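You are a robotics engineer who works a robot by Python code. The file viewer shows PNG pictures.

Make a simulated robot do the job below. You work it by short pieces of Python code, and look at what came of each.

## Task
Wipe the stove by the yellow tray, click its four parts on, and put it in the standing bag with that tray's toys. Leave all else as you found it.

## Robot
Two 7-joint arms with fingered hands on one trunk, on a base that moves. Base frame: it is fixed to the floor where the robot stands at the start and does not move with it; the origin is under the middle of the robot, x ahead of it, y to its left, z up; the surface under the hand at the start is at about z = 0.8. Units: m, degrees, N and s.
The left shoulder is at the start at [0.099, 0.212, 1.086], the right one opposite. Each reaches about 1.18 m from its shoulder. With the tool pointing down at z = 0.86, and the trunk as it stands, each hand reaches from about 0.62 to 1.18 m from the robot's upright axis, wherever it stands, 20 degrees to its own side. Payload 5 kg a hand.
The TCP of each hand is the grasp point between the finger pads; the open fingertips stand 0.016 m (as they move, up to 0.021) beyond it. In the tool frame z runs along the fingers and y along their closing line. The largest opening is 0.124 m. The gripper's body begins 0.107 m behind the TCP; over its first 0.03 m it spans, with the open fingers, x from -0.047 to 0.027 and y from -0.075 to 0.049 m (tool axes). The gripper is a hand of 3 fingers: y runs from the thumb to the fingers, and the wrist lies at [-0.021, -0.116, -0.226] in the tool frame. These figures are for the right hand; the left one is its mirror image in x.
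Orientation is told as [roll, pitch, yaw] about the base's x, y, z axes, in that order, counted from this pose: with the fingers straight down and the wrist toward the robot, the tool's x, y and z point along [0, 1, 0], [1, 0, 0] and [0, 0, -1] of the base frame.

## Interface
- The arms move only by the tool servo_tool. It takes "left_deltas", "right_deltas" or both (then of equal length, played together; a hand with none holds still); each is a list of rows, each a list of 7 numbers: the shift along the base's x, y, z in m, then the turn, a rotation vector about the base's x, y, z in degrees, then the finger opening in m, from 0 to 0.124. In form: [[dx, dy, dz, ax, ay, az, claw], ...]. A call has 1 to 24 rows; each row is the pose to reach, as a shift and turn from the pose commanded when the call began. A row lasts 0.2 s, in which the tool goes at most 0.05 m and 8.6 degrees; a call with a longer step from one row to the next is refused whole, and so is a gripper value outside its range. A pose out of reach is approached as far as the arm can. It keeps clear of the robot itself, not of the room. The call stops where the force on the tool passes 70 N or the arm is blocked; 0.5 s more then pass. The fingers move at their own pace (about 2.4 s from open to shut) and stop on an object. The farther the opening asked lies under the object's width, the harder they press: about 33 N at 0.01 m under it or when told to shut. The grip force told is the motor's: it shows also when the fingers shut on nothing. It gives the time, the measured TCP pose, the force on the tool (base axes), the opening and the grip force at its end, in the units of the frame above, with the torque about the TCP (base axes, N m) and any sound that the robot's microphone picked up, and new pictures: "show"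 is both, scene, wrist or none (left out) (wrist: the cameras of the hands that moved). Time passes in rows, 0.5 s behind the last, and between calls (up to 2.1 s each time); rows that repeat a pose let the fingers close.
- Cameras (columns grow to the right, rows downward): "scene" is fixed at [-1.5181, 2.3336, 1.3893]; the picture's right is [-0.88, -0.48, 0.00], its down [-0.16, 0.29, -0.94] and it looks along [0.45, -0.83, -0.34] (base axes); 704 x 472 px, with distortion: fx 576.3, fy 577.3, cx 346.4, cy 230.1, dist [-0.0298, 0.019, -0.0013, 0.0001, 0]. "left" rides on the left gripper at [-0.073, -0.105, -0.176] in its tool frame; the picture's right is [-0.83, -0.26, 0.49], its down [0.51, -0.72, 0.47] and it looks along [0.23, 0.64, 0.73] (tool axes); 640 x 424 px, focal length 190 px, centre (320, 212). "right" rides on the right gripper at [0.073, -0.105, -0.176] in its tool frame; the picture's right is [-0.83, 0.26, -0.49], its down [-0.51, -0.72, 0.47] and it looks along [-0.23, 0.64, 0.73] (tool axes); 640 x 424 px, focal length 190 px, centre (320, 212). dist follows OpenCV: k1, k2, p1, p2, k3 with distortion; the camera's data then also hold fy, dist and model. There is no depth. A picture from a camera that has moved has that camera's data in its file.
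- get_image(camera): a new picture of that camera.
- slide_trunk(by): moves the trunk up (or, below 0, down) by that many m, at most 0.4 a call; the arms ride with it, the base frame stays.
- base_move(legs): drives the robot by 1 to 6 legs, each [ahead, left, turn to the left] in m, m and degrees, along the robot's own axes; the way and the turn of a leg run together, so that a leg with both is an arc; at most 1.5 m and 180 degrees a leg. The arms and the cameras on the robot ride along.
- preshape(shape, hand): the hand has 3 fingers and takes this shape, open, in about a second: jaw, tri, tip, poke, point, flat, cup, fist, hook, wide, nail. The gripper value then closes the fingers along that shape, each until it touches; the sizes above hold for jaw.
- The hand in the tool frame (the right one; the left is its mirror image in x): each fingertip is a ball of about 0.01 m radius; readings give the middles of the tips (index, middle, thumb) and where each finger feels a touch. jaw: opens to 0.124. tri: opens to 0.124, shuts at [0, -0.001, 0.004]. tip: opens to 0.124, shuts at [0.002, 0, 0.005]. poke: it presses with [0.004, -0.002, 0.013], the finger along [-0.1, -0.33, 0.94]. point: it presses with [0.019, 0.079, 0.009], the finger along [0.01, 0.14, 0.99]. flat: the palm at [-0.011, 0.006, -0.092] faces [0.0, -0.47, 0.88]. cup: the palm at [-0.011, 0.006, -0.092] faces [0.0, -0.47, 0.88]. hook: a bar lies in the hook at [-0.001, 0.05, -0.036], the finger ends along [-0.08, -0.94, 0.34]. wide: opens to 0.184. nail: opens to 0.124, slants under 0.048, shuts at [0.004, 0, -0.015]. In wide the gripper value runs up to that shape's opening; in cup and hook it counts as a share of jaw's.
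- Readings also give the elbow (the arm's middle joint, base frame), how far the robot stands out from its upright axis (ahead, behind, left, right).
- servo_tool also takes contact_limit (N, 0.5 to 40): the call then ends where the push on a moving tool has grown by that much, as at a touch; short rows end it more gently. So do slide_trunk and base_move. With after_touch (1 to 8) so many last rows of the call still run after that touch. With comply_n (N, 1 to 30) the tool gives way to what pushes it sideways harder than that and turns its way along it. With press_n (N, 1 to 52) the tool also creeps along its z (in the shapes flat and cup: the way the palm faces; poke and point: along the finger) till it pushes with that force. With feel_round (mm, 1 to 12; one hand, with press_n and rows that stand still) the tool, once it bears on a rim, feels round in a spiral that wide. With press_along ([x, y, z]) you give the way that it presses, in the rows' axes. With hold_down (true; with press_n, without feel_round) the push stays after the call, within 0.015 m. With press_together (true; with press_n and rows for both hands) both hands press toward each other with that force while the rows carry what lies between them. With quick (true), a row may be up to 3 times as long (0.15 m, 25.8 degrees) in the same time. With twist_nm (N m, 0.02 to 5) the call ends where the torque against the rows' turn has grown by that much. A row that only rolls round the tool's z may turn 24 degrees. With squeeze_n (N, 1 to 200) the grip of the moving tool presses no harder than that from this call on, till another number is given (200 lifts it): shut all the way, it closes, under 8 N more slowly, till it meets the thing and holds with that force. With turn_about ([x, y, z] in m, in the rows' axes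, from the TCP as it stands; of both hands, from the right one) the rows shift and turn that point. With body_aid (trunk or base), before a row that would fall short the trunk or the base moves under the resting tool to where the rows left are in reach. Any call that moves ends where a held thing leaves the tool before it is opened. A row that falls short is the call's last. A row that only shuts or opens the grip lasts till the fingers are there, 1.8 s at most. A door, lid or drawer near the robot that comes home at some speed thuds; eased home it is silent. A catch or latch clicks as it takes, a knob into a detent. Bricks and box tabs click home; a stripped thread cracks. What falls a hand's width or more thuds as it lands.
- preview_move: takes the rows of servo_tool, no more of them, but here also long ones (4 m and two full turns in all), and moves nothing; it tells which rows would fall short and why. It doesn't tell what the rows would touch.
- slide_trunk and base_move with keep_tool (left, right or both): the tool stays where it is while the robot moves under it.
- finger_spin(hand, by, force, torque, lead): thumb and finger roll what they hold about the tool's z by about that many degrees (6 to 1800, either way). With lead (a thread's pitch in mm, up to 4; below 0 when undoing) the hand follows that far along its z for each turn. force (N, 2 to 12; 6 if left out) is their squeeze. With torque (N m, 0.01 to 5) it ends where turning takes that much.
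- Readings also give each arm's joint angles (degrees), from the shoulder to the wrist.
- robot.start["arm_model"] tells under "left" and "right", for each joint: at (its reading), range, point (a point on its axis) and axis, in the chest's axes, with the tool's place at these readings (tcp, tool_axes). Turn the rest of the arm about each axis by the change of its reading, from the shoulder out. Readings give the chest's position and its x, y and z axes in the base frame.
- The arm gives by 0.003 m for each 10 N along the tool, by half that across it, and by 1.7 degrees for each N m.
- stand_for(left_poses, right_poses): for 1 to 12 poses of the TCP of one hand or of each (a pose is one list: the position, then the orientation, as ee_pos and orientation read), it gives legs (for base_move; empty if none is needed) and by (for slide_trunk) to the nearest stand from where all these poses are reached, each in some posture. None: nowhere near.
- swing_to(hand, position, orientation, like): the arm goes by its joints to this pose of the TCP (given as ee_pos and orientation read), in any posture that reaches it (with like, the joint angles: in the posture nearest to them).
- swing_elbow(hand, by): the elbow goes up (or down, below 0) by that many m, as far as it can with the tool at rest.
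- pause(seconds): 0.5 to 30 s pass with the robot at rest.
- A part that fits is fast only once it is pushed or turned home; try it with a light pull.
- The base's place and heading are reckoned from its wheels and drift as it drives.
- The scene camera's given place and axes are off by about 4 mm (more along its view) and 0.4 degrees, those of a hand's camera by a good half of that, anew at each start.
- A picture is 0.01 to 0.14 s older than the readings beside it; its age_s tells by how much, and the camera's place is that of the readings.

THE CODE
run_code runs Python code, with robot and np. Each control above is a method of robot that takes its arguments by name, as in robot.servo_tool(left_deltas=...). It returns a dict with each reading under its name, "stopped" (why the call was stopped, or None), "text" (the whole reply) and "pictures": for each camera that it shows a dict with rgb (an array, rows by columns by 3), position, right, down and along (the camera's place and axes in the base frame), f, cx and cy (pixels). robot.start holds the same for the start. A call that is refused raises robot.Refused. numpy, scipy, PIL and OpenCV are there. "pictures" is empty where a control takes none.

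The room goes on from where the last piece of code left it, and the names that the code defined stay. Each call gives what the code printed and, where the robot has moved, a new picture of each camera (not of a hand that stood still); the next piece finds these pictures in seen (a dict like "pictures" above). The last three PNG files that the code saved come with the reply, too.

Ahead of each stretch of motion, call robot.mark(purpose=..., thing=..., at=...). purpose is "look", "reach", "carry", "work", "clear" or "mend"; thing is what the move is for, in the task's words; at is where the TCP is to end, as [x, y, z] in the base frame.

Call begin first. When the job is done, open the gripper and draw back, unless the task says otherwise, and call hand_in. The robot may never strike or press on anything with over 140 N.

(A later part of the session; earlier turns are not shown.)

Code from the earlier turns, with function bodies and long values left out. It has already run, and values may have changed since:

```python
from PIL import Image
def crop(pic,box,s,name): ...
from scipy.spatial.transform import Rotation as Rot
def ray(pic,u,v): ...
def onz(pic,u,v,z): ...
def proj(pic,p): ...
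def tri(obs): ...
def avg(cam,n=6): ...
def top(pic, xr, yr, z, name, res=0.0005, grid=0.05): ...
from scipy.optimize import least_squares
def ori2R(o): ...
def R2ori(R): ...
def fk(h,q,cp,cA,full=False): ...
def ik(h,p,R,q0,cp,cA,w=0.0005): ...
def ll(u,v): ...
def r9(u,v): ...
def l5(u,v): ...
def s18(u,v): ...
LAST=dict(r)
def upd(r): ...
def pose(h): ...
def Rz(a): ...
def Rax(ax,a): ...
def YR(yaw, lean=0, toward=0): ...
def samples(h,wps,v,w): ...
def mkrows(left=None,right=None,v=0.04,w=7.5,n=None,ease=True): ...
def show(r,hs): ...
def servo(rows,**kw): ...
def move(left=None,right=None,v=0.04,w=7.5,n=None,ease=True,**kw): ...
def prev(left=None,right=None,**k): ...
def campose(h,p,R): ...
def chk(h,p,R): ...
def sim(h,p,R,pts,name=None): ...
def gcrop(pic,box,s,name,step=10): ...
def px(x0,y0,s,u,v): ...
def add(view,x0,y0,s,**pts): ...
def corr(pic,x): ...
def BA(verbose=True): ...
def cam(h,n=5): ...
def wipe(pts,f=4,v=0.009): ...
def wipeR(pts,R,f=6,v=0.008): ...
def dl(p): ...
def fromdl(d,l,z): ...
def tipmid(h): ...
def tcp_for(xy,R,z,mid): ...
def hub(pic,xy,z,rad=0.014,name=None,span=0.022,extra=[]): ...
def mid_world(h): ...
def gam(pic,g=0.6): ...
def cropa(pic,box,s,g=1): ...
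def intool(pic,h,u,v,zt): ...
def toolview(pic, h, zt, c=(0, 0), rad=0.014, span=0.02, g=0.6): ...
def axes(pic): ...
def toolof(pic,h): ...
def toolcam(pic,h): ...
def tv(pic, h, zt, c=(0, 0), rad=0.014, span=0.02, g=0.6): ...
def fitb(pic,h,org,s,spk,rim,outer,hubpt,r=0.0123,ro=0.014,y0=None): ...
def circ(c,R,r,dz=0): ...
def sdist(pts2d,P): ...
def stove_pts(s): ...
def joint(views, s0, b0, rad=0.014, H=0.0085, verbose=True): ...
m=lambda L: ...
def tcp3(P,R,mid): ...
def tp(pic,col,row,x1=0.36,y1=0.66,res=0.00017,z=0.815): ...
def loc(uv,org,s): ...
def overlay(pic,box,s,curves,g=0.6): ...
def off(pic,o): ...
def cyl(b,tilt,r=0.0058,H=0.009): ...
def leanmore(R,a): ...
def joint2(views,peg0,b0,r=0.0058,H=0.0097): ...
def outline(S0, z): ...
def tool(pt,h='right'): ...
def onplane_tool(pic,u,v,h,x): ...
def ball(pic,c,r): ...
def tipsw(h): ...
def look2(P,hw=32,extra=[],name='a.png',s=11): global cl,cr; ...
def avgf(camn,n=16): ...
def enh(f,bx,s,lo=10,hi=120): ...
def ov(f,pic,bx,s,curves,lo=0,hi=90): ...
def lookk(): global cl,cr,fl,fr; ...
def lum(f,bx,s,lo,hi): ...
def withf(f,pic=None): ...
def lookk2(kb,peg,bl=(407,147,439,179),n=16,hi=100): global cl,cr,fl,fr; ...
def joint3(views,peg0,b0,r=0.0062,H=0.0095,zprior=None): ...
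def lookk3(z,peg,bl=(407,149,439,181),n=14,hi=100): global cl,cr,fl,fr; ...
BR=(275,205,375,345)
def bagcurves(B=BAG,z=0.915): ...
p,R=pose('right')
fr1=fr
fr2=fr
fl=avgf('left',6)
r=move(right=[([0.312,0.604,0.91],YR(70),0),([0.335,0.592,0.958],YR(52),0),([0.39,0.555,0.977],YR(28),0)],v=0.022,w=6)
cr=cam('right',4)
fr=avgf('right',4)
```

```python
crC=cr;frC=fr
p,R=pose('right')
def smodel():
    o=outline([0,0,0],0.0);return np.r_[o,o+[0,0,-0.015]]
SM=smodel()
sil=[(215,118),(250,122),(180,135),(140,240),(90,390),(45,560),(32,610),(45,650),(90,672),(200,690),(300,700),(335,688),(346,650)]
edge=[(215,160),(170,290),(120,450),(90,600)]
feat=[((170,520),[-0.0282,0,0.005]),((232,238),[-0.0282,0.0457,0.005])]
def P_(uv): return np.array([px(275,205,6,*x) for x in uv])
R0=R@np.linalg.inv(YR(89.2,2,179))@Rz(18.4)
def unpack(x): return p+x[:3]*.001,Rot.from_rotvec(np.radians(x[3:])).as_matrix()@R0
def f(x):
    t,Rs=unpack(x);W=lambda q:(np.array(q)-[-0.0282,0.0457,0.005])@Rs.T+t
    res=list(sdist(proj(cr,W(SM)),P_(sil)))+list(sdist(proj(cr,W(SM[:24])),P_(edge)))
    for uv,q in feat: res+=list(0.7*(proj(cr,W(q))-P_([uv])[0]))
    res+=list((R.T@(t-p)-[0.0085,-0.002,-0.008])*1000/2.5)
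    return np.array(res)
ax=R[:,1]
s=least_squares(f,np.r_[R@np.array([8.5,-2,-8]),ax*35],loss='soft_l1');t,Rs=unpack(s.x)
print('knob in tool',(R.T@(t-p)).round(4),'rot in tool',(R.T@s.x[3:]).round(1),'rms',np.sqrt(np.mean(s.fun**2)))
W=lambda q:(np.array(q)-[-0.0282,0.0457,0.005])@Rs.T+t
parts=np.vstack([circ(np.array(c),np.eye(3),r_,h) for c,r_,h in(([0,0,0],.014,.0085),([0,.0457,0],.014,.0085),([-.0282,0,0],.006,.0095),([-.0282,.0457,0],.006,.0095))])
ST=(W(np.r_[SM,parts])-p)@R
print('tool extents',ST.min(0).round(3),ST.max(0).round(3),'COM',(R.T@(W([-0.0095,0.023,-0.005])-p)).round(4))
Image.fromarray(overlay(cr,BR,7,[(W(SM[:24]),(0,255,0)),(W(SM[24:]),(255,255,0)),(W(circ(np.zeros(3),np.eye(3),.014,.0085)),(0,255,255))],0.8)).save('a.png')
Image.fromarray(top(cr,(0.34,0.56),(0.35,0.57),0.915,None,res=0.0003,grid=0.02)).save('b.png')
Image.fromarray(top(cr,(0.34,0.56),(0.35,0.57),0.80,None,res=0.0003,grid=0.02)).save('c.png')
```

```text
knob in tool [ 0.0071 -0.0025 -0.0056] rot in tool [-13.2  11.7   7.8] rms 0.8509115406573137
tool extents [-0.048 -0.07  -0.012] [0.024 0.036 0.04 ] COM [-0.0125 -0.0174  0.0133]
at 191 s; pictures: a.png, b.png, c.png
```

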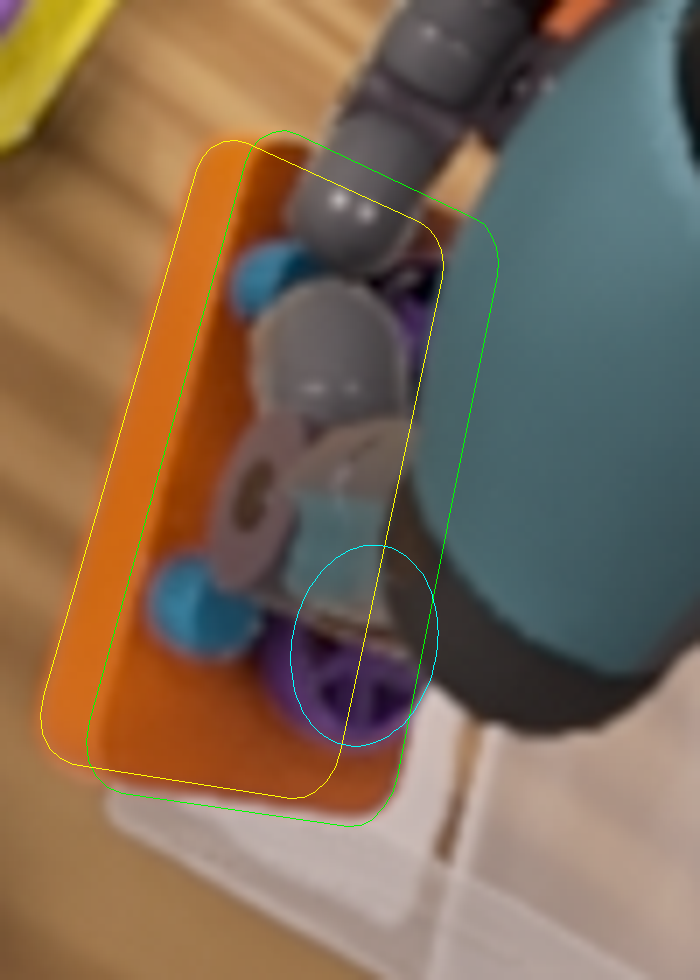

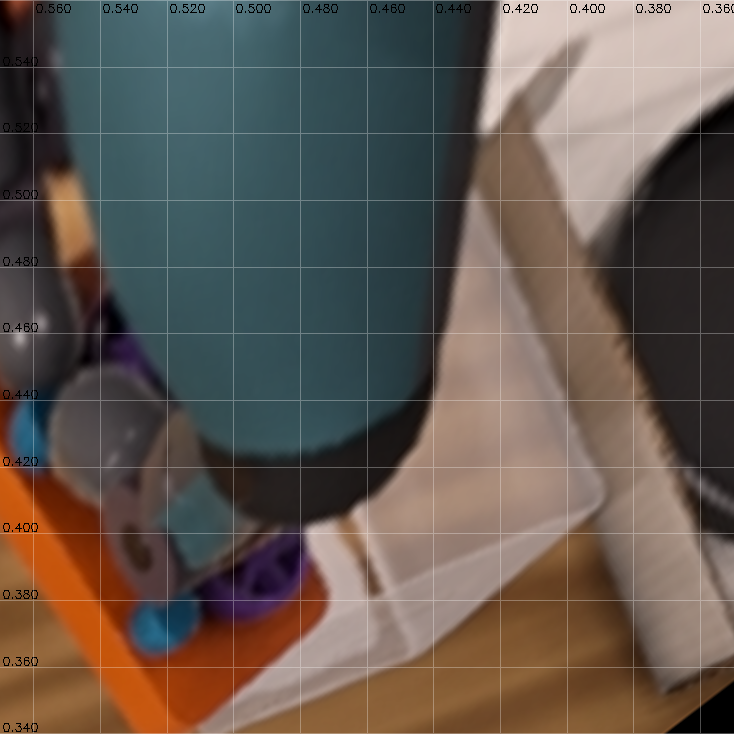

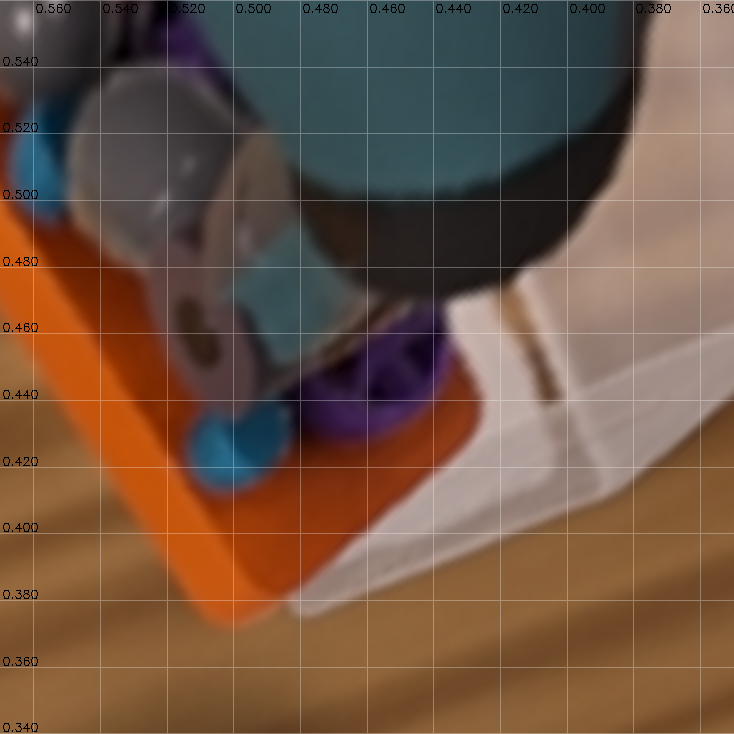

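```python
def P7(uv): return np.array([px(275,205,7,*x) for x in uv])
I3=np.eye(3)
def cylp(c,r_,h): return np.r_[circ(np.array(c,float),I3,r_,h),circ(np.array(c,float),I3,r_,0)]
groups=[(SM,[(225,133),(260,130),(195,150),(165,255),(100,465),(45,660),(35,720),(55,765),(110,788),(250,806),(350,815),(390,798),(405,750)],1),
 (SM[:24],[(245,165),(205,300),(150,490),(105,670),(100,740)],0.6),
 (cylp([-.0282,0,0],.0062,.0093),[(148,610),(165,570),(200,555),(160,640),(205,660),(245,645)],1),
 (circ(np.array([-.0282,0,0]),I3,.0055,.0095),[(205,580),(208,615),(232,635)],0.7),
 (cylp([-.0282,.0457,0],.0062,.0093),[(235,285),(250,252),(285,242),(245,315)],1),
 (cylp([0,0,0],.0145,.0085),[(262,665),(285,715),(320,742),(360,750),(400,735)],1)]
def f(x):
    t,Rs=unpack(x);W=lambda q:(np.array(q)-[-0.0282,0.0457,0.005])@Rs.T+t;res=[]
    for M,uv,w_ in groups: res+=list(w_*sdist(proj(cr,W(M)),P7(uv)))
    res+=list((R.T@(t-p)-[0.0085,-0.002,-0.007])*1000/3)
    return np.array(res)
for a0 in(10,30,50):
    s=least_squares(f,np.r_[R@np.array([8.5,-2,-8]),ax*a0],loss='soft_l1');t,Rs=unpack(s.x)
    print('knob in tool',(R.T@(t-p)).round(4),'rot in tool',(R.T@s.x[3:]).round(1),'rms',np.sqrt(np.mean(s.fun**2)))
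W=lambda q:(np.array(q)-[-0.0282,0.0457,0.005])@Rs.T+t
ST=(W(np.r_[SM,parts])-p)@R
print('tool extents',ST.min(0).round(3),ST.max(0).round(3),'COM',(R.T@(W([-0.0095,0.023,-0.005])-p)).round(4))
print('long axis in tool',(R.T@Rs[:,1]).round(2),'normal',(R.T@Rs[:,2]).round(2))
Image.fromarray(overlay(cr,BR,7,[(W(SM[:24]),(0,255,0)),(W(SM[24:]),(255,255,0)),(W(circ(np.zeros(3),np.eye(3),.014,.0085)),(0,255,255)),(W(circ(np.array([-.0282,0,0]),np.eye(3),.006,.0095)),(255,0,255)),(W(circ(np.array([-.0282,0.0457,0]),np.eye(3),.006,.0095)),(255,0,255))],0.8)).save('a.png')
sc=avg('scene');Image.fromarray(overlay(sc,(110,70,220,180),8,[(W(SM[:24]),(0,255,0))]+bagcurves(),0.9)).save('b.png')
```

```text
knob in tool [ 0.0083 -0.0036 -0.0087] rot in tool [-12.3  14.    6.7] rms 0.6380595126210976
knob in tool [ 0.0083 -0.0036 -0.0087] rot in tool [-12.3  14.    6.7] rms 0.6380331945689045
knob in tool [ 0.0083 -0.0036 -0.0087] rot in tool [-12.3  14.    6.7] rms 0.638076253737138
tool extents [-0.047 -0.071 -0.015] [0.026 0.035 0.039] COM [-0.011  -0.0181  0.0108]
long axis in tool [ 0.18  0.94 -0.28] normal [-0.26 -0.23 -0.94]
at 191 s; pictures: a.png, b.png
```

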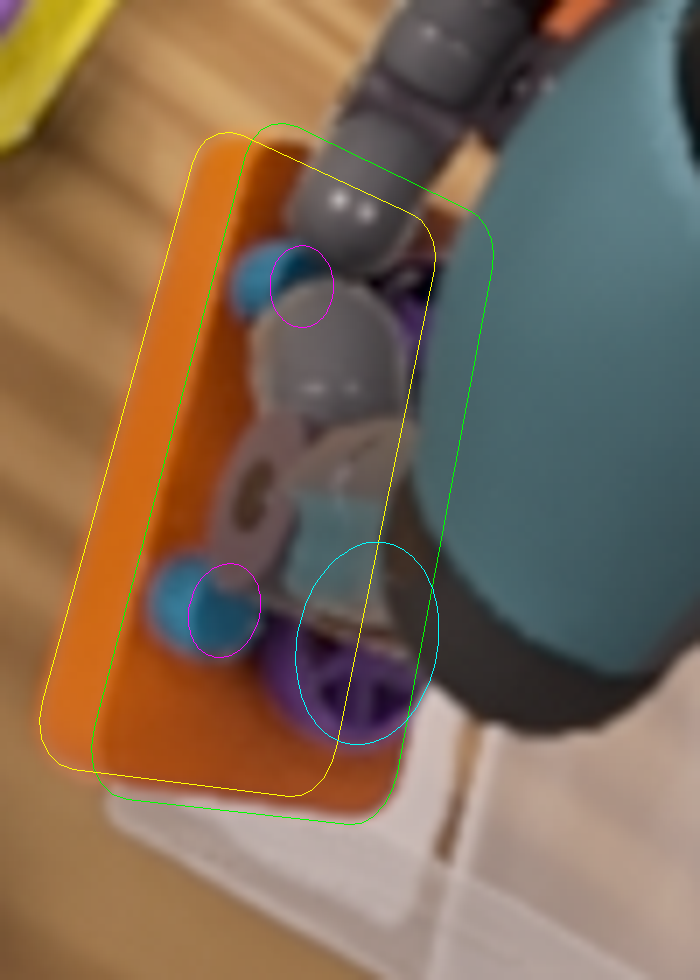

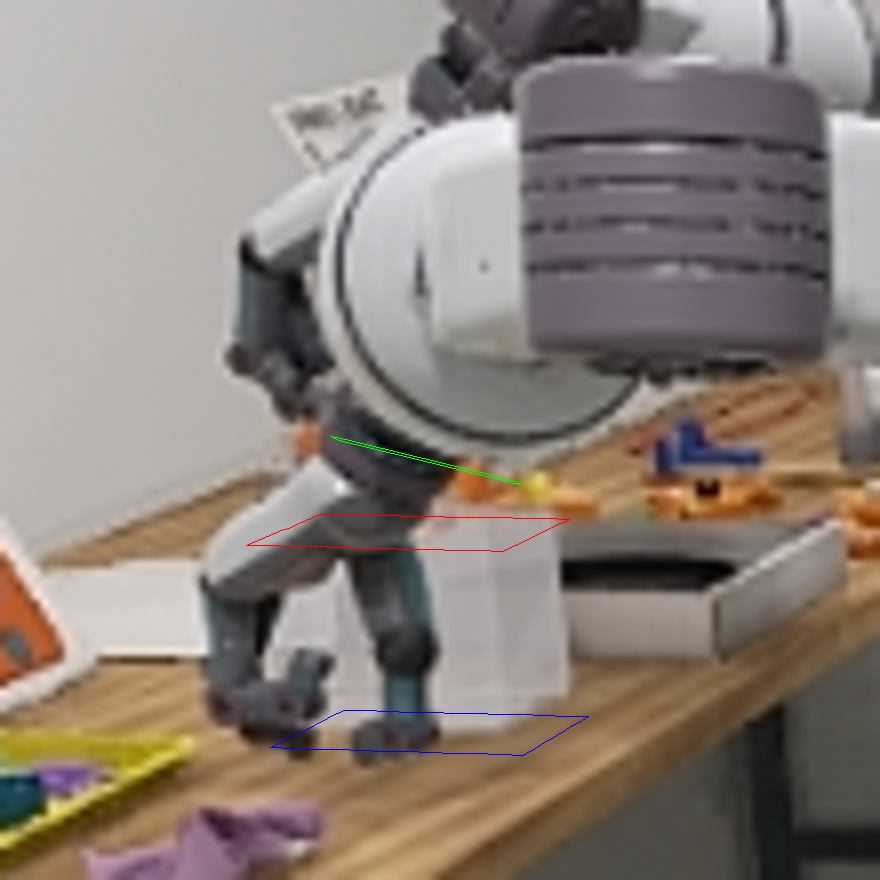

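```python
HS=[((0.006,0.010,-0.014),.0095),((0.006,0.030,-0.018),.011),((0.007,0.046,-0.042),.012),((0.016,0.035,-0.095),.014),((-0.016,0.032,-0.037),.012),((-0.023,0.03,-0.09),.014),((0.002,-0.044,-0.023),.012),((0,-0.05,-0.055),.014),((0,-0.04,-0.09),.023)]
BC=np.array([0.465,0.465]);ba=np.radians(22.2);BD=np.array([np.cos(ba),np.sin(ba)]);BLf=np.array([-np.sin(ba),np.cos(ba)])
def ext(Rh,pts,hs=HS):
    w=np.array(pts)@Rh.T;c=np.array([h[0] for h in hs])@Rh.T;rr=np.array([h[1] for h in hs]);o=[]
    for e in(BD,BLf):
        o.append((min((w[:,:2]@e).min(),(c[:,:2]@e-rr).min()),max((w[:,:2]@e).max(),(c[:,:2]@e+rr).max())))
    return np.array(o),w[:,2].min()
for yaw in(0,5,10,15,20):
    e,zl=ext(YR(yaw),ST);print(yaw,e.round(3).tolist(),'size',(e[:,1]-e[:,0]).round(3),'low',zl.round(3))
RB=YR(11);e,zl=ext(RB,ST)
xy=BC-BD*e[0].mean()-BLf*e[1].mean();print(xy)
wp=[([*(0.45*p[:2]+0.55*xy),0.981],YR(18),0),([*xy,0.972],RB,0),([*xy,0.94],RB,0),([*xy,0.848],RB,0)]
prev(right=wp,v=0.025,w=6)
```

```text
0 [[-0.071, 0.057], [-0.047, 0.038]] size [0.129 0.085] low -0.039
5 [[-0.07, 0.058], [-0.045, 0.035]] size [0.128 0.08 ] low -0.039
10 [[-0.069, 0.058], [-0.043, 0.031]] size [0.128 0.074] low -0.039
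15 [[-0.07, 0.059], [-0.041, 0.028]] size [0.129 0.069] low -0.039
20 [[-0.071, 0.058], [-0.045, 0.029]] size [0.129 0.073] low -0.039
[0.46788337 0.47245166]
every row is in reach
right fingertips at the last pose, as now bent (base frame): [[0.478, 0.48, 0.861], [0.469, 0.46, 0.918], [0.454, 0.473, 0.863]]
at 191 s; pictures: scene
```

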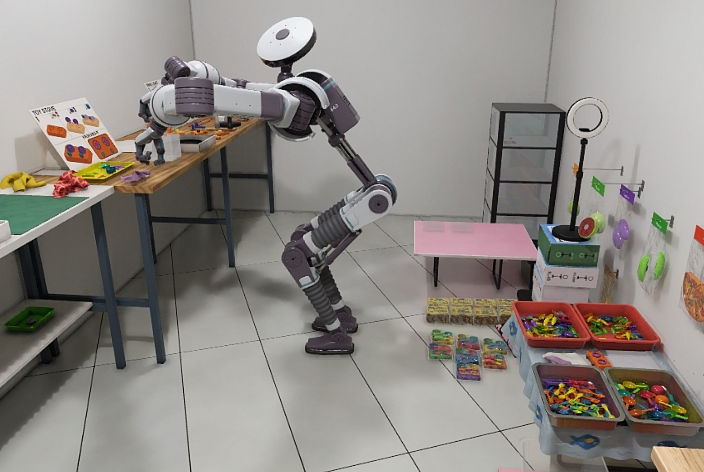

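```python
RB=YR(13);e,zl=ext(RB,ST)
xy=BC-BD*(e[0].mean()+0.001)-BLf*(e[1].mean()+0.001);print(xy)
robot.mark(purpose="carry",thing="stove (into the standing bag)",at=[*xy,0.83])
wp=[([*(0.5*p[:2]+0.5*xy),0.985],YR(19),0),([*(0.04*p[:2]+0.96*xy),0.981],YR(13.5),0),([*xy,0.965],RB,0),([*xy,0.875],RB,0)]
r=move(right=wp,v=0.02,w=6)
print(LAST['right_fingertips'])
cr=cam('right',4);cl=cam('left',4);sc=avg('scene',4)
Image.fromarray(overlay(cr,(200,120,480,424),3.5,bagcurves(),0.9)).save('a.png')
Image.fromarray(overlay(cl,(370,0,600,130),5,bagcurves(),0.9)).save('b.png')
Image.fromarray(cropa(sc,(110,70,220,180),8,0.9)).save('c.png')
```

```text
[0.46739345 0.47143395]
t 194.2 stopped: None
  right [0.4698, 0.4712, 0.8748] [-0.1, 0.1, 13.3] F [-0.2, 0.5, -0.2] T [0.02, -0.02, -0.01] open 0.0037 grip 8.5 elbow [0.2896, -0.0026, 1.0208] q [115.3, 44.0, -73.1, 108.1, 50.3, -88.4, 68.9]
  > right_touch: [[0.0076, 0.0043, -0.0083], -, [0.0089, -0.0092, -0.0059]]
  > right joints allow a turn about the tool's z of: [130.0, -220.0]
[[0.005, 0.0101, -0.0144], [-0.0118, -0.0036, -0.0706], [0.0034, -0.0149, -0.0157]]
at 194 s; pictures: scene, right, a.png, b.png, c.png
```

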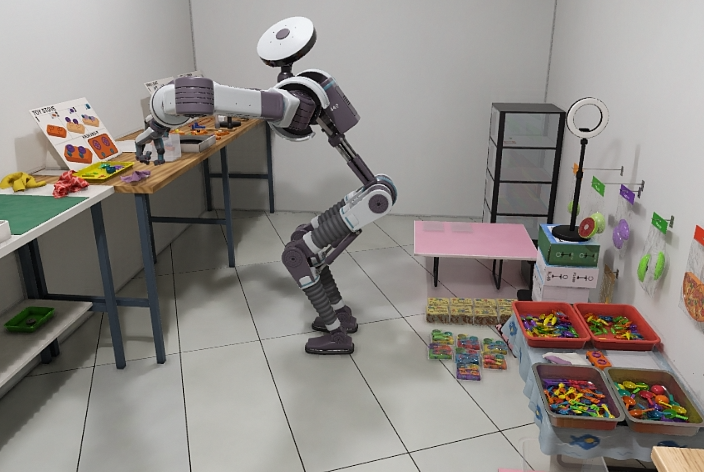

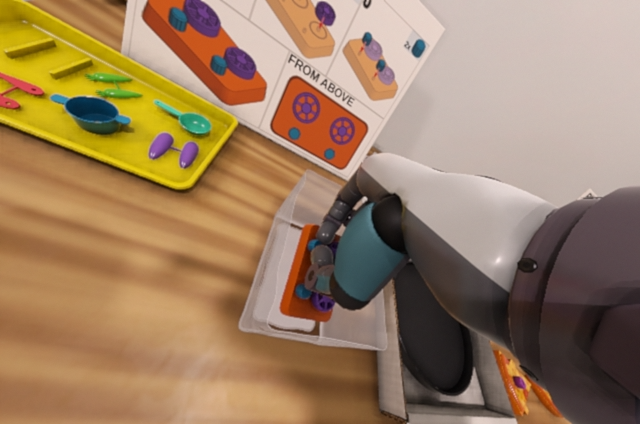

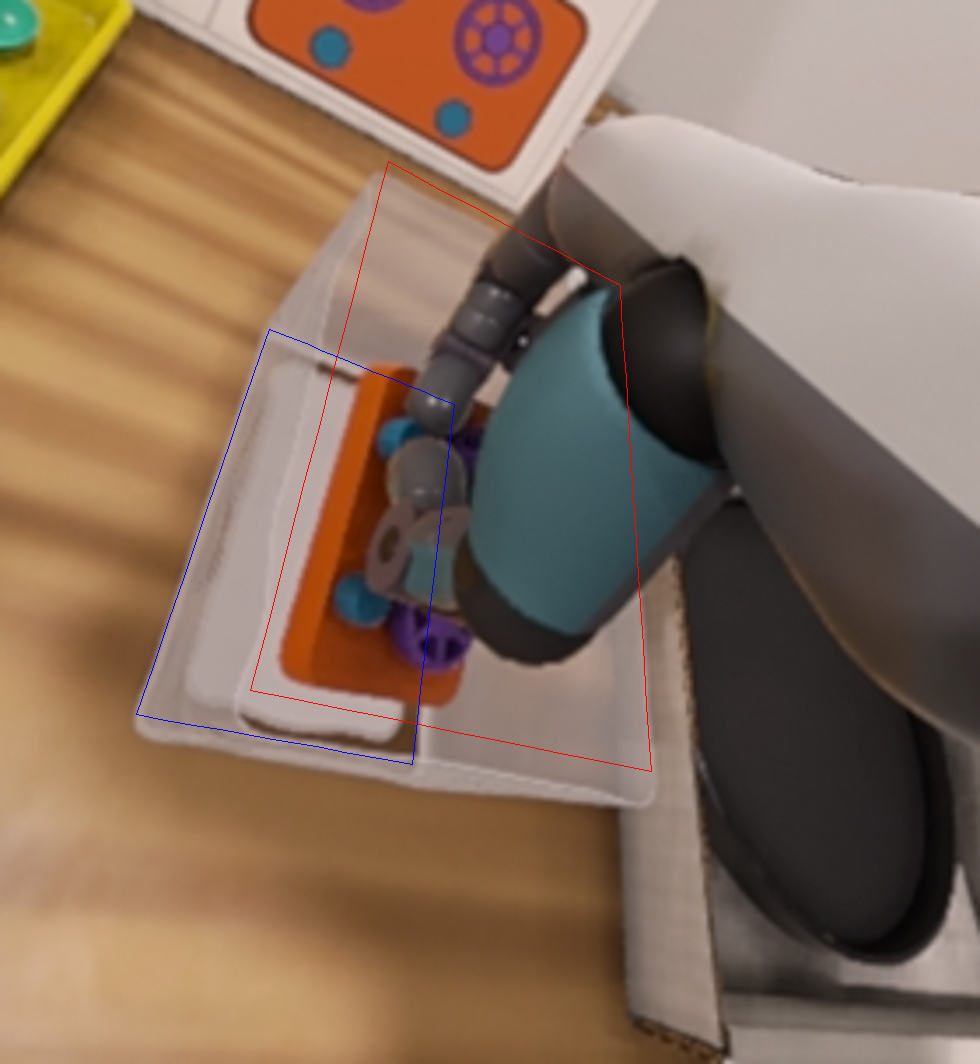

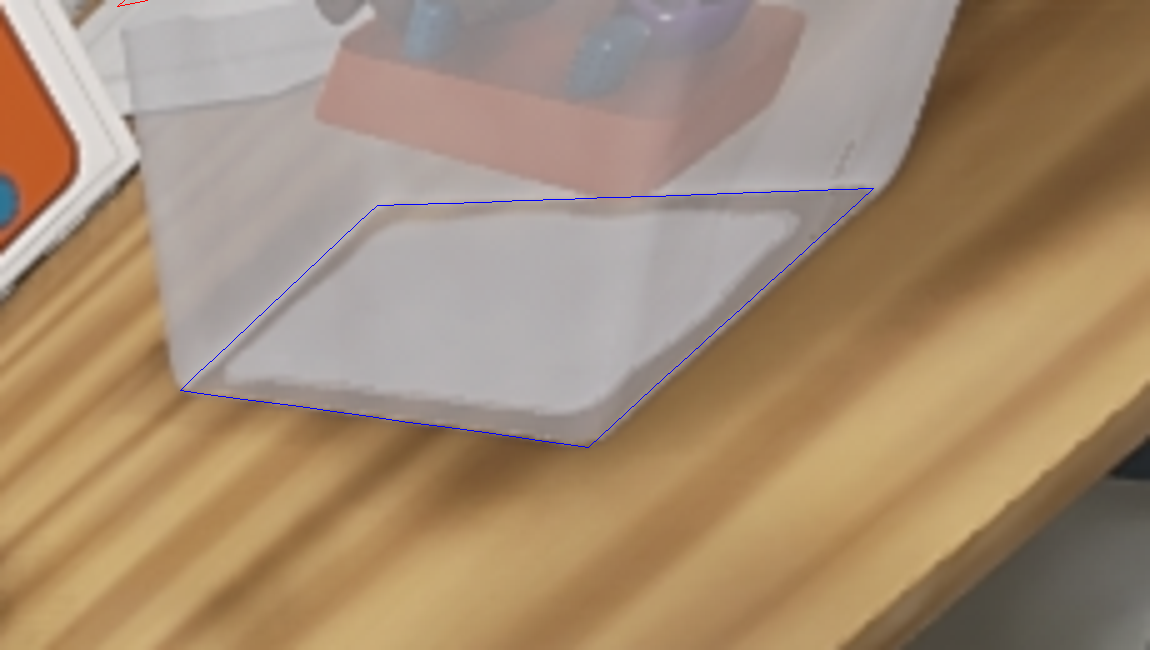

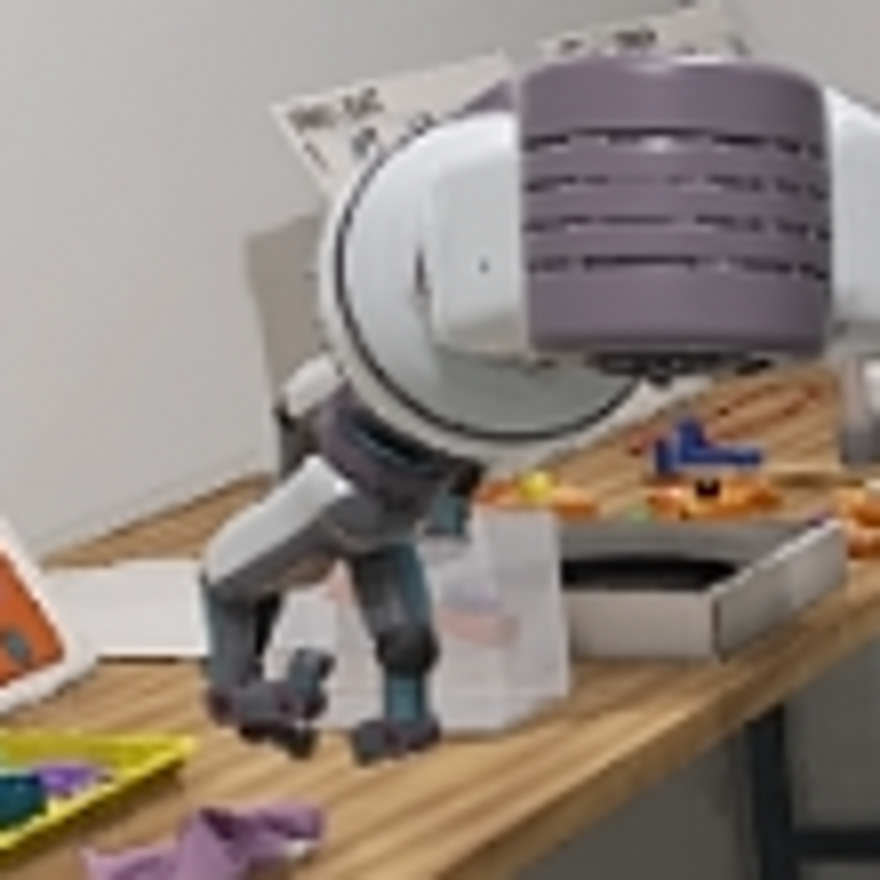

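```python
p,R=pose('right')
sh=-0.004*BD
rows=[[sh[0]*k,sh[1]*k,z,0,0,0,0] for k,z in((0.5,-0.012),(1,-0.026),(1,-0.037),(1,-0.045),(1,-0.051),(1,-0.055))]
r=servo({'right_deltas':rows})
print(LAST['right_fingertips'])
cr=cam('right',4);cl=cam('left',4)
Image.fromarray(overlay(cr,(200,120,480,424),3.5,bagcurves(),0.9)).save('a.png')
Image.fromarray(overlay(cl,(370,0,600,130),5,bagcurves(),1.3)).save('b.png')
```

```text
t 195.8 stopped: None
  right [0.4652, 0.4701, 0.8198] [-0.1, 0.4, 12.9] F [0.0, 0.1, 0.1] T [0.0, 0.0, 0.01] open 0.0029 grip 9.2 elbow [0.2846, -0.0099, 0.9938] q [111.4, 44.4, -75.0, 108.6, 46.3, -85.5, 71.1]
  > right_touch: [[0.0062, 0.0041, -0.0092], -, [0.008, -0.007, -0.0067]]
  > right joints allow a turn about the tool's z of: [110.0, -220.0]
[[0.005, 0.0101, -0.0144], [-0.0118, -0.0036, -0.0706], [0.0029, -0.0137, -0.0163]]
at 196 s; pictures: scene, right, a.png, b.png
```

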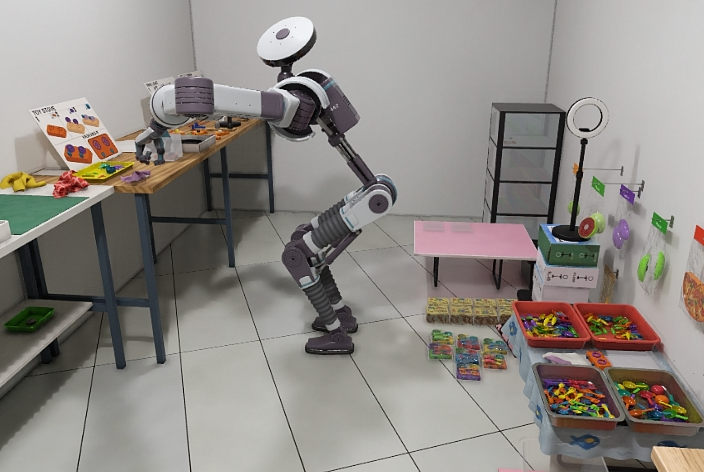

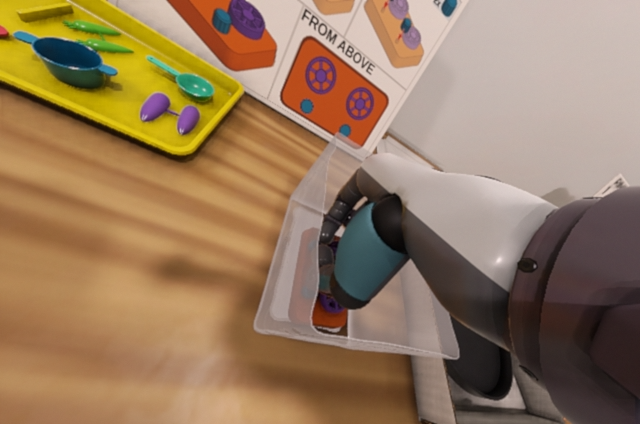

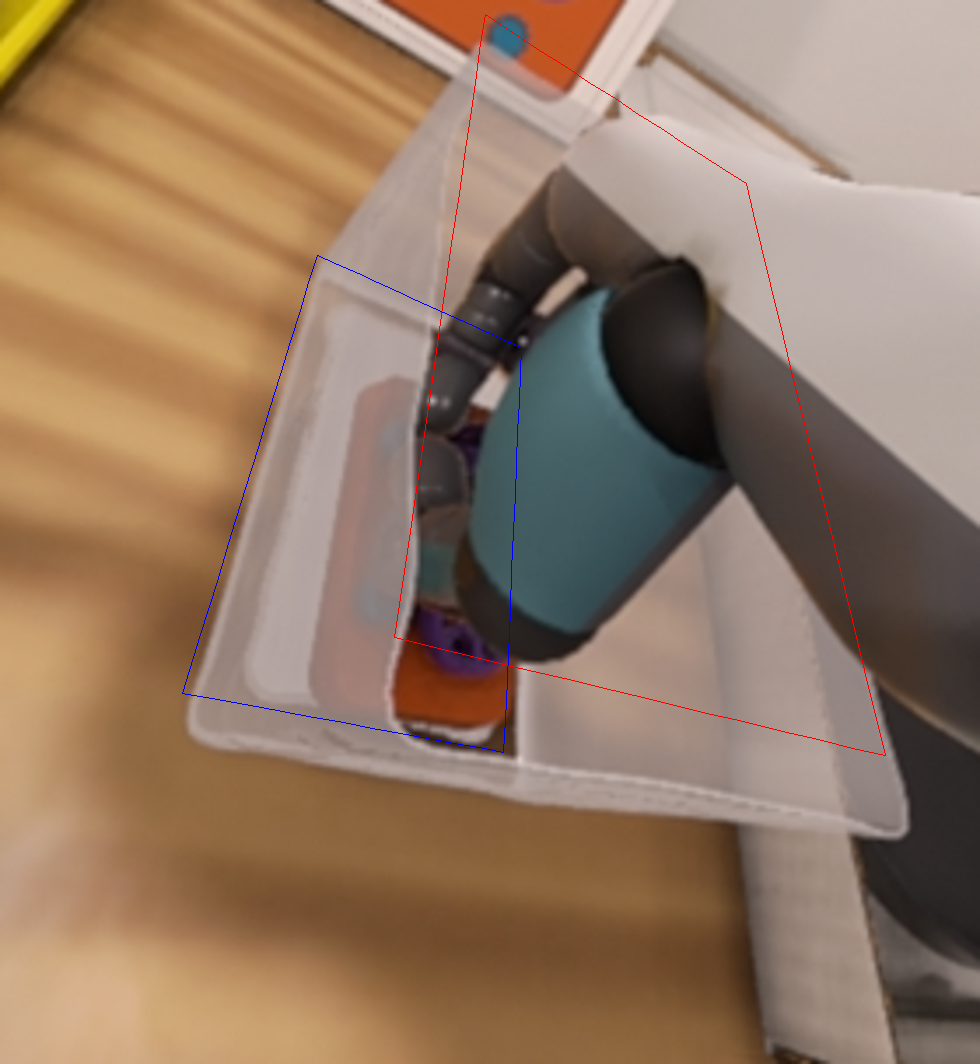

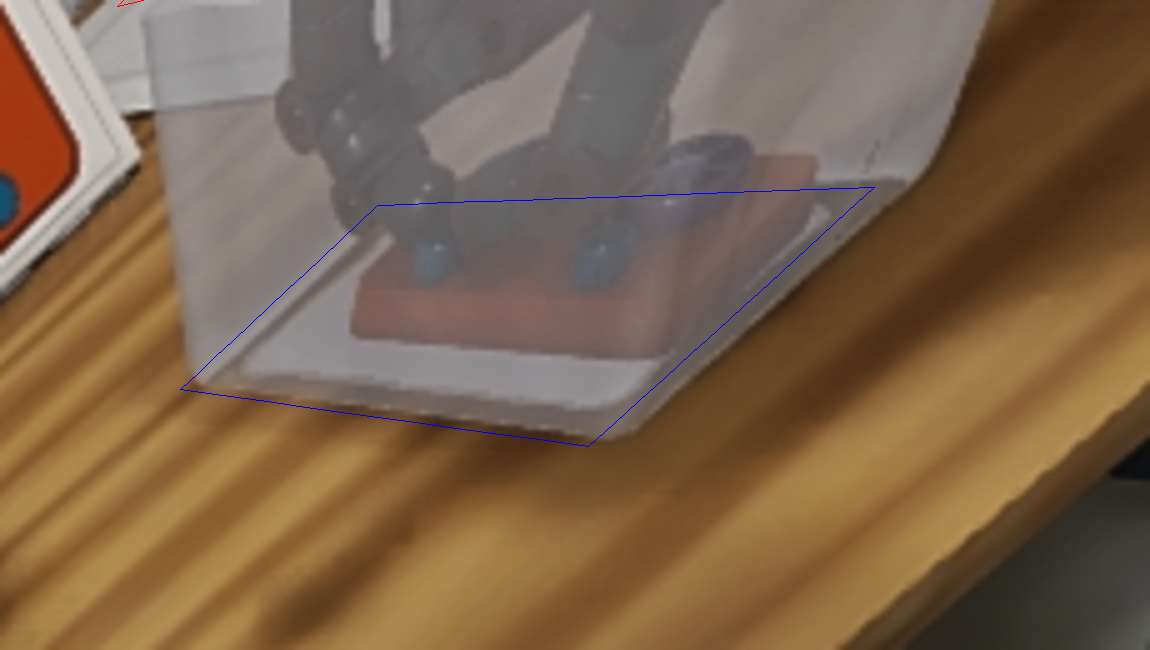

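```python
cr=cam('right',8);cl=cam('left',8);crD=cr
XR,YR_=(0.34,0.60),(0.62,0.96)
top(gam(crC,0.85),XR,YR_,0.805,'a.png',res=0.00028,grid=0.02)
top(gam(cl,1.0),XR,YR_,0.805,'b.png',res=0.00028,grid=0.02)
top(gam(cr,0.85),XR,YR_,0.805,'c.png',res=0.00028,grid=0.02)
print(crC['position'],cl['position'],cr['position'])
```

```text
[0.26178038 0.56702639 1.15386859] [0.118895   0.6703491  1.02812385] [0.34686629 0.51564556 0.99606988]
at 196 s; pictures: a.png, b.png, c.png
```

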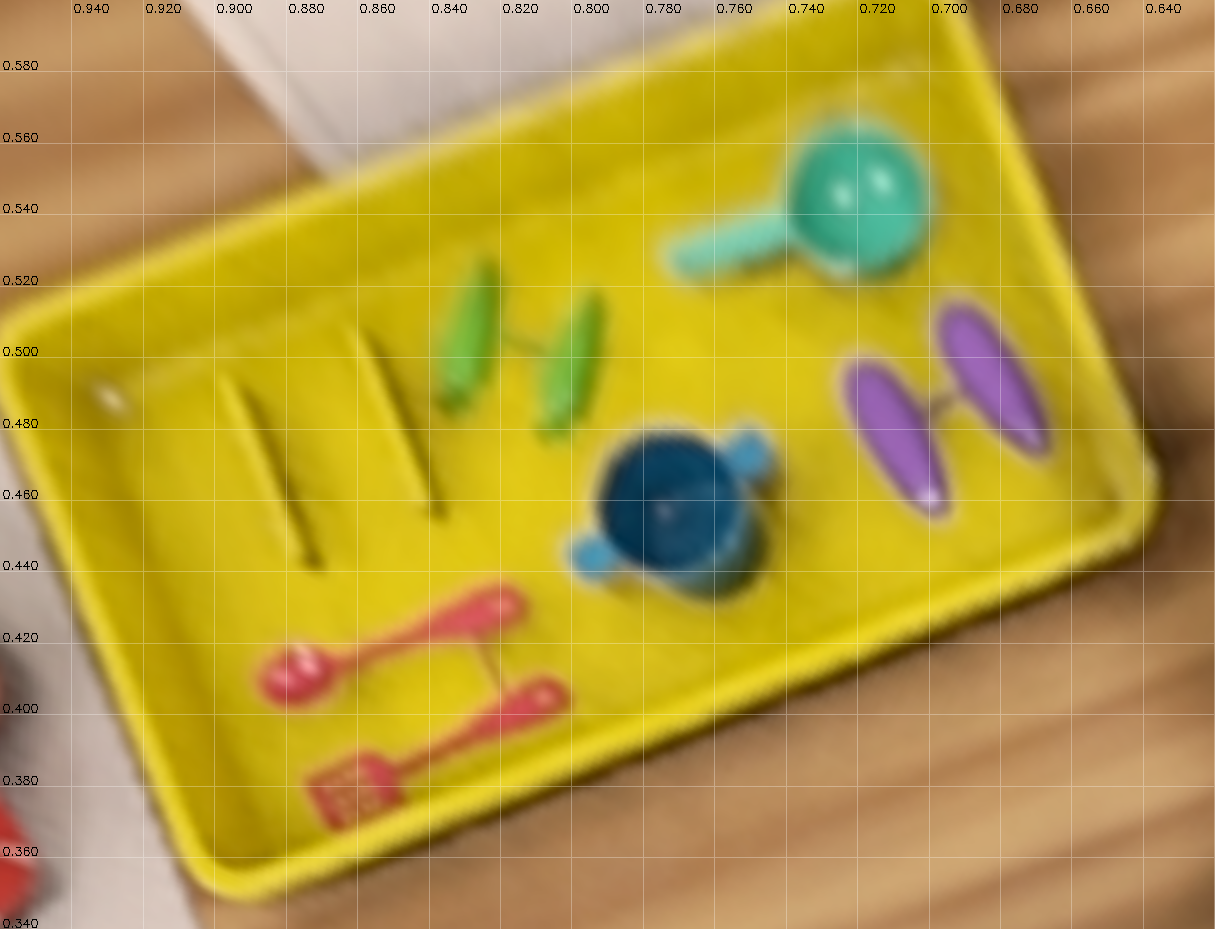

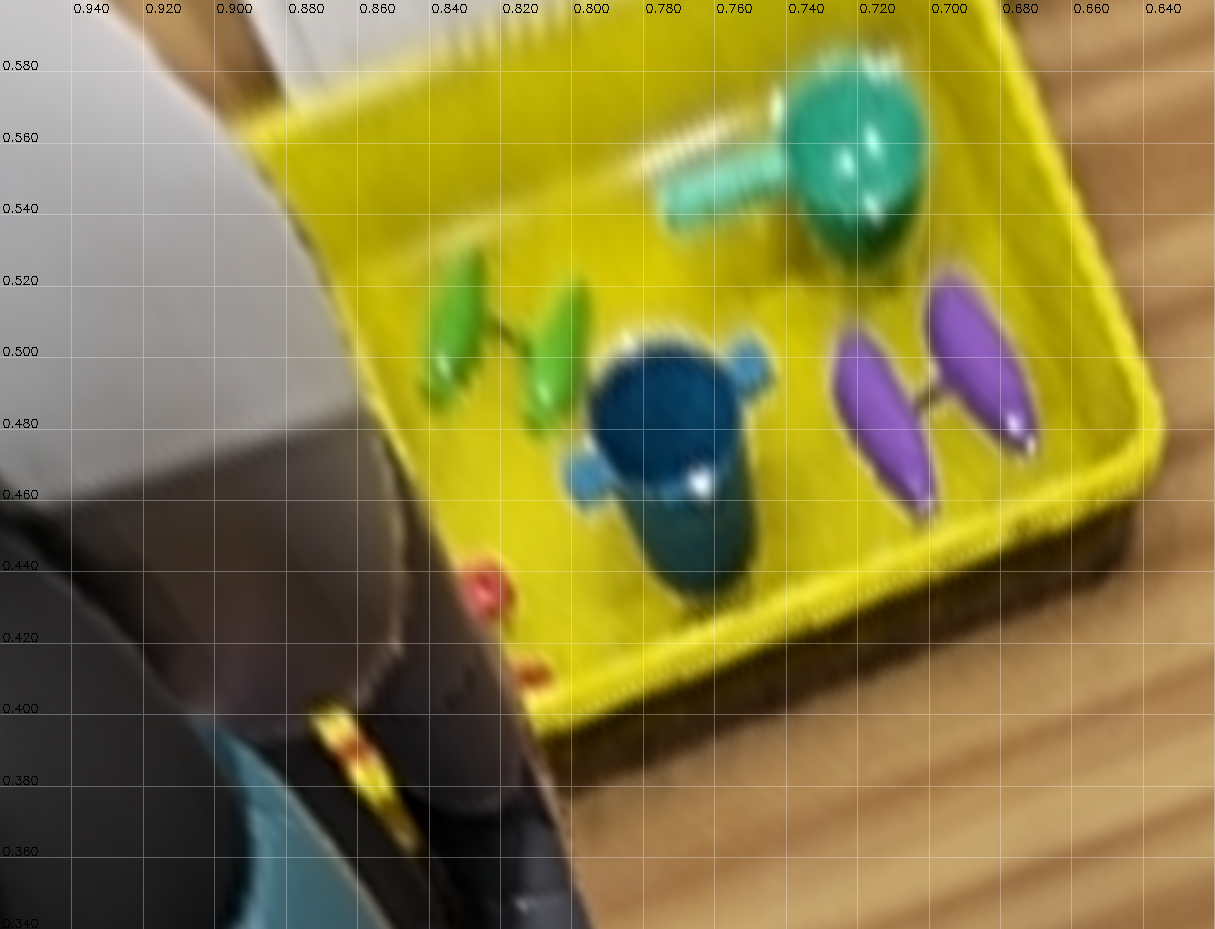

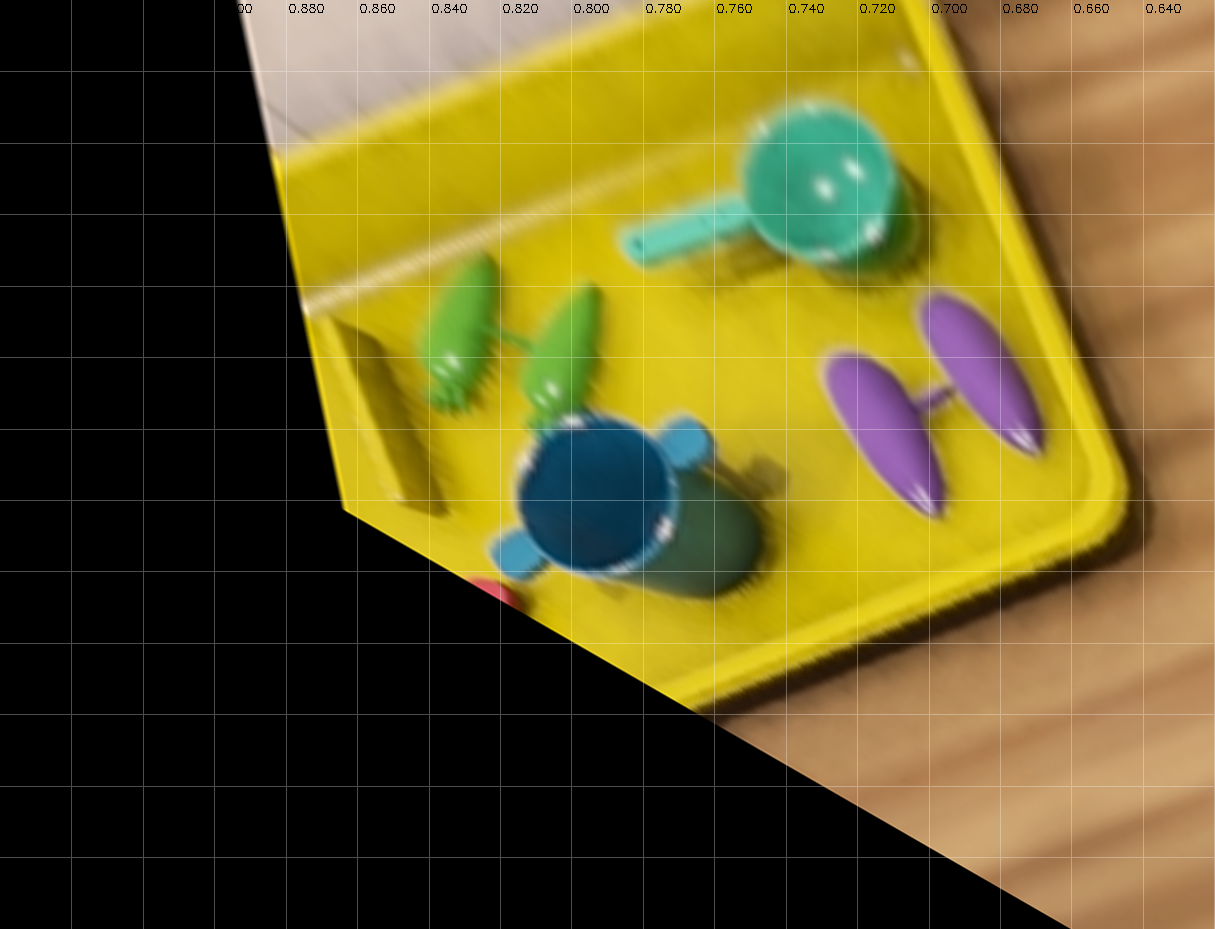

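```python
def rect2uv(pic,u,v,XR=XR,YR_=YR_,z=0.805,res=0.00028):
    return proj(pic,np.array([XR[1]-v*res,YR_[1]-u*res,z]))
def tri3(lst):
    P,e=tri([(pic,*rect2uv(pic,u,v)) for pic,u,v in lst]);return P.round(4),np.round(dl(P),4),np.abs(e).max()
print('pot rim centre',tri3([(crC,670,502),(cl,664,413),(crD,597,495)]))
print('pot handle R',tri3([(crC,749,453),(cl,749,367),(crD,686,442)]))
print('pot handle L',tri3([(crC,591,556),(cl,586,478),(crD,517,553)]))
print('pan rim centre',tri3([(crC,858,195),(cl,853,125),(crD,818,180)]))
print('pan handle end',tri3([(crC,685,262),(cl,675,204),(crD,638,245)]))
print('egg sprue',tri3([(crC,940,408),(cl,928,396),(crD,935,399)]))
print('E1',tri3([(crC,893,437),(cl,885,425),(crD,884,433)]),'E2',tri3([(crC,993,380),(cl,981,365),(crD,980,372)]))
print('carrot sprue',tri3([(crC,520,344),(cl,506,332),(crD,510,340)]))
print('C1',tri3([(crC,470,335),(cl,455,325),(crD,460,328)]),'C2',tri3([(crC,572,368),(cl,557,357),(crD,562,360)]))
Image.fromarray(np.hstack([hub(c,(0.4465,0.764),0.826,0.0185,span=0.04)[::2,::2] for c in(crC,crD)])).save('a.png')
for yaw,P in((80,[0.45,0.764,0.803]),(18,[0.525,0.75,0.803]),(26,[0.487,0.694,0.797]),(-17,[0.5,0.812,0.797]),(72,[0.5,0.812,0.797]),(113,[0.415,0.825,0.797]),(25,[0.42,0.835,0.797])):
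    print(yaw,end=' ');chk('right',P,YR(yaw))
```

```text
pot rim centre (array([0.4487, 0.7624, 0.8258]), array([0.7072, 0.5315, 0.8258]), np.float64(1.0))
pot handle R (array([0.4624, 0.7417, 0.8247]), array([0.7119, 0.507 , 0.8247]), np.float64(0.8))
pot handle L (array([0.4346, 0.7834, 0.8248]), array([0.7023, 0.5562, 0.8248]), np.float64(0.8))
pan rim centre (array([0.5356, 0.7161, 0.8184]), array([0.7697, 0.4553, 0.8184]), np.float64(1.0))
pan handle end (array([0.5189, 0.7638, 0.817 ]), array([0.7726, 0.5057, 0.817 ]), np.float64(1.0))
egg sprue (array([0.4878, 0.6986, 0.8046]), array([0.7188, 0.4575, 0.8046]), np.float64(0.9))
E1 (array([0.4775, 0.7107, 0.8065]), array([0.7139, 0.4727, 0.8065]), np.float64(0.6)) E2 (array([0.4938, 0.6836, 0.8066]), array([0.7186, 0.4413, 0.8066]), np.float64(1.0))
carrot sprue (array([0.504 , 0.8159, 0.8058]), array([0.7788, 0.5595, 0.8058]), np.float64(0.7))
C1 (array([0.5075, 0.8306, 0.805 ]), array([0.7877, 0.5718, 0.805 ]), np.float64(0.8)) C2 (array([0.4984, 0.8021, 0.805 ]), array([0.7683, 0.549 , 0.805 ]), np.float64(0.9))
80 right q [111.  14. -69.  69.  74. -63.  -8.] err 0.0 0.0 elbow [0.292 0.238 0.966] wrist [0.451 0.646 1.028]
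18 right q [116.  11. -79.  67.  45. -76.  62.] err 0.0 0.0 elbow [0.291 0.271 1.004] wrist [0.422 0.694 1.029]
26 right q [114.  20. -79.  82.  46. -75.  60.] err 0.0 0.0 elbow [0.305 0.191 0.991] wrist [0.392 0.624 1.023]
-17 right q [121.  -8. -88.  44.  48. -89.  92.] err 0.0 0.0 elbow [0.23 0.41 1.04] wrist [0.383 0.825 1.023]
72 right q [113.   6. -70.  53.  72. -60.  -7.] err 0.0 0.0 elbow [0.276 0.306 0.985] wrist [0.485 0.695 1.022]
113 right q [114.   1. -69.  47.  95. -72. -52.] err 0.0 0.0 elbow [0.261 0.343 0.991] wrist [0.48  0.727 1.022]
25 right q [117.   4. -83.  69.  45. -76.  66.] err 0.0 0.0 elbow [0.272 0.327 1.008] wrist [0.324 0.767 1.023]
at 196 s; pictures: a.png
```

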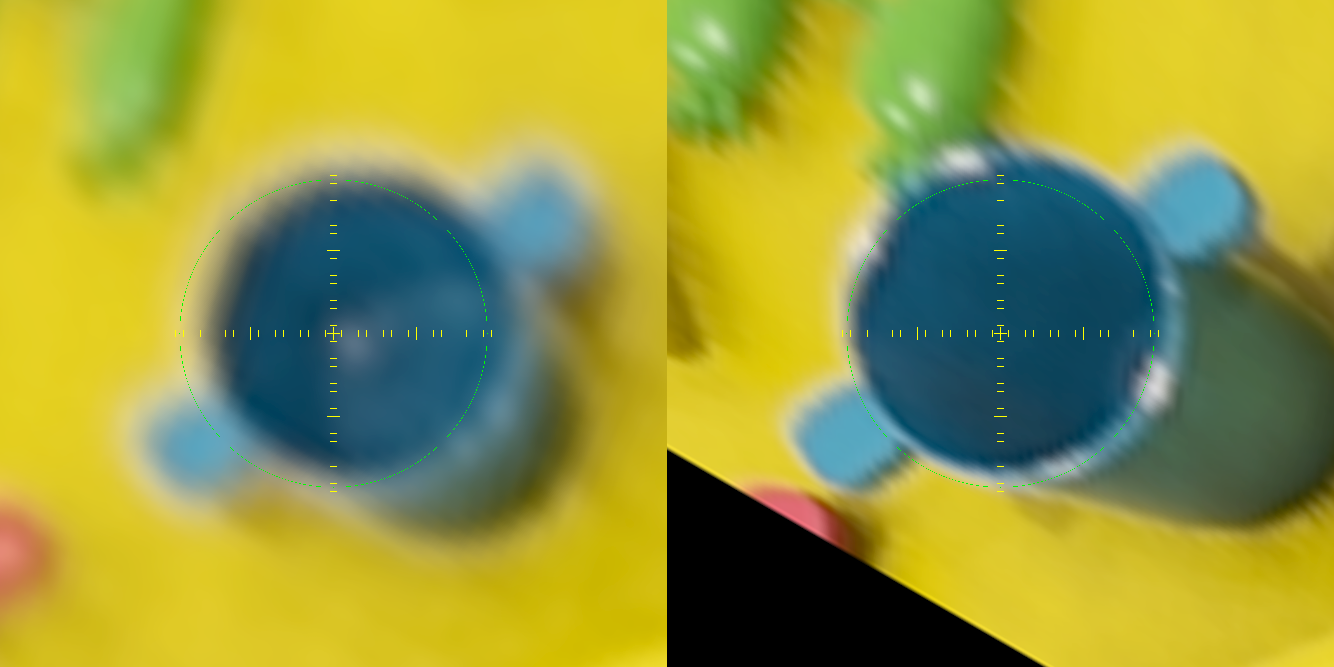

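```python
p,R=pose('right')
robot.mark(purpose="clear",thing="stove (in the bag)",at=(p+[0,0,0.11]).tolist())
r=servo({'right_deltas':[[0,0,0,0,0,0,0.018]]*2})
print(LAST['right_fingertips'])
cl=cam('left',4)
Image.fromarray(overlay(cl,(370,0,600,130),5,bagcurves(),1.3)).save('b.png')
```

```text
t 197.3 stopped: None
  right [0.4652, 0.4701, 0.8201] [-0.1, 0.3, 12.9] F [-0.2, -0.2, 0.3] T [0.0, 0.01, 0.01] open 0.018 grip 0.0 elbow [0.2846, -0.0099, 0.9938] q [111.4, 44.5, -75.0, 108.6, 46.3, -85.5, 71.2]
  > left_mean force: [-0.07, -0.02, -0.22]
  > right_mean force: [0.07, 0.14, 0.22]
  > right joints allow a turn about the tool's z of: [110.0, -220.0]
[[0.0048, 0.0189, -0.0139], [-0.0137, -0.0038, -0.0577], [0.0019, -0.0195, -0.0155]]
at 197 s; pictures: scene, right, b.png
```

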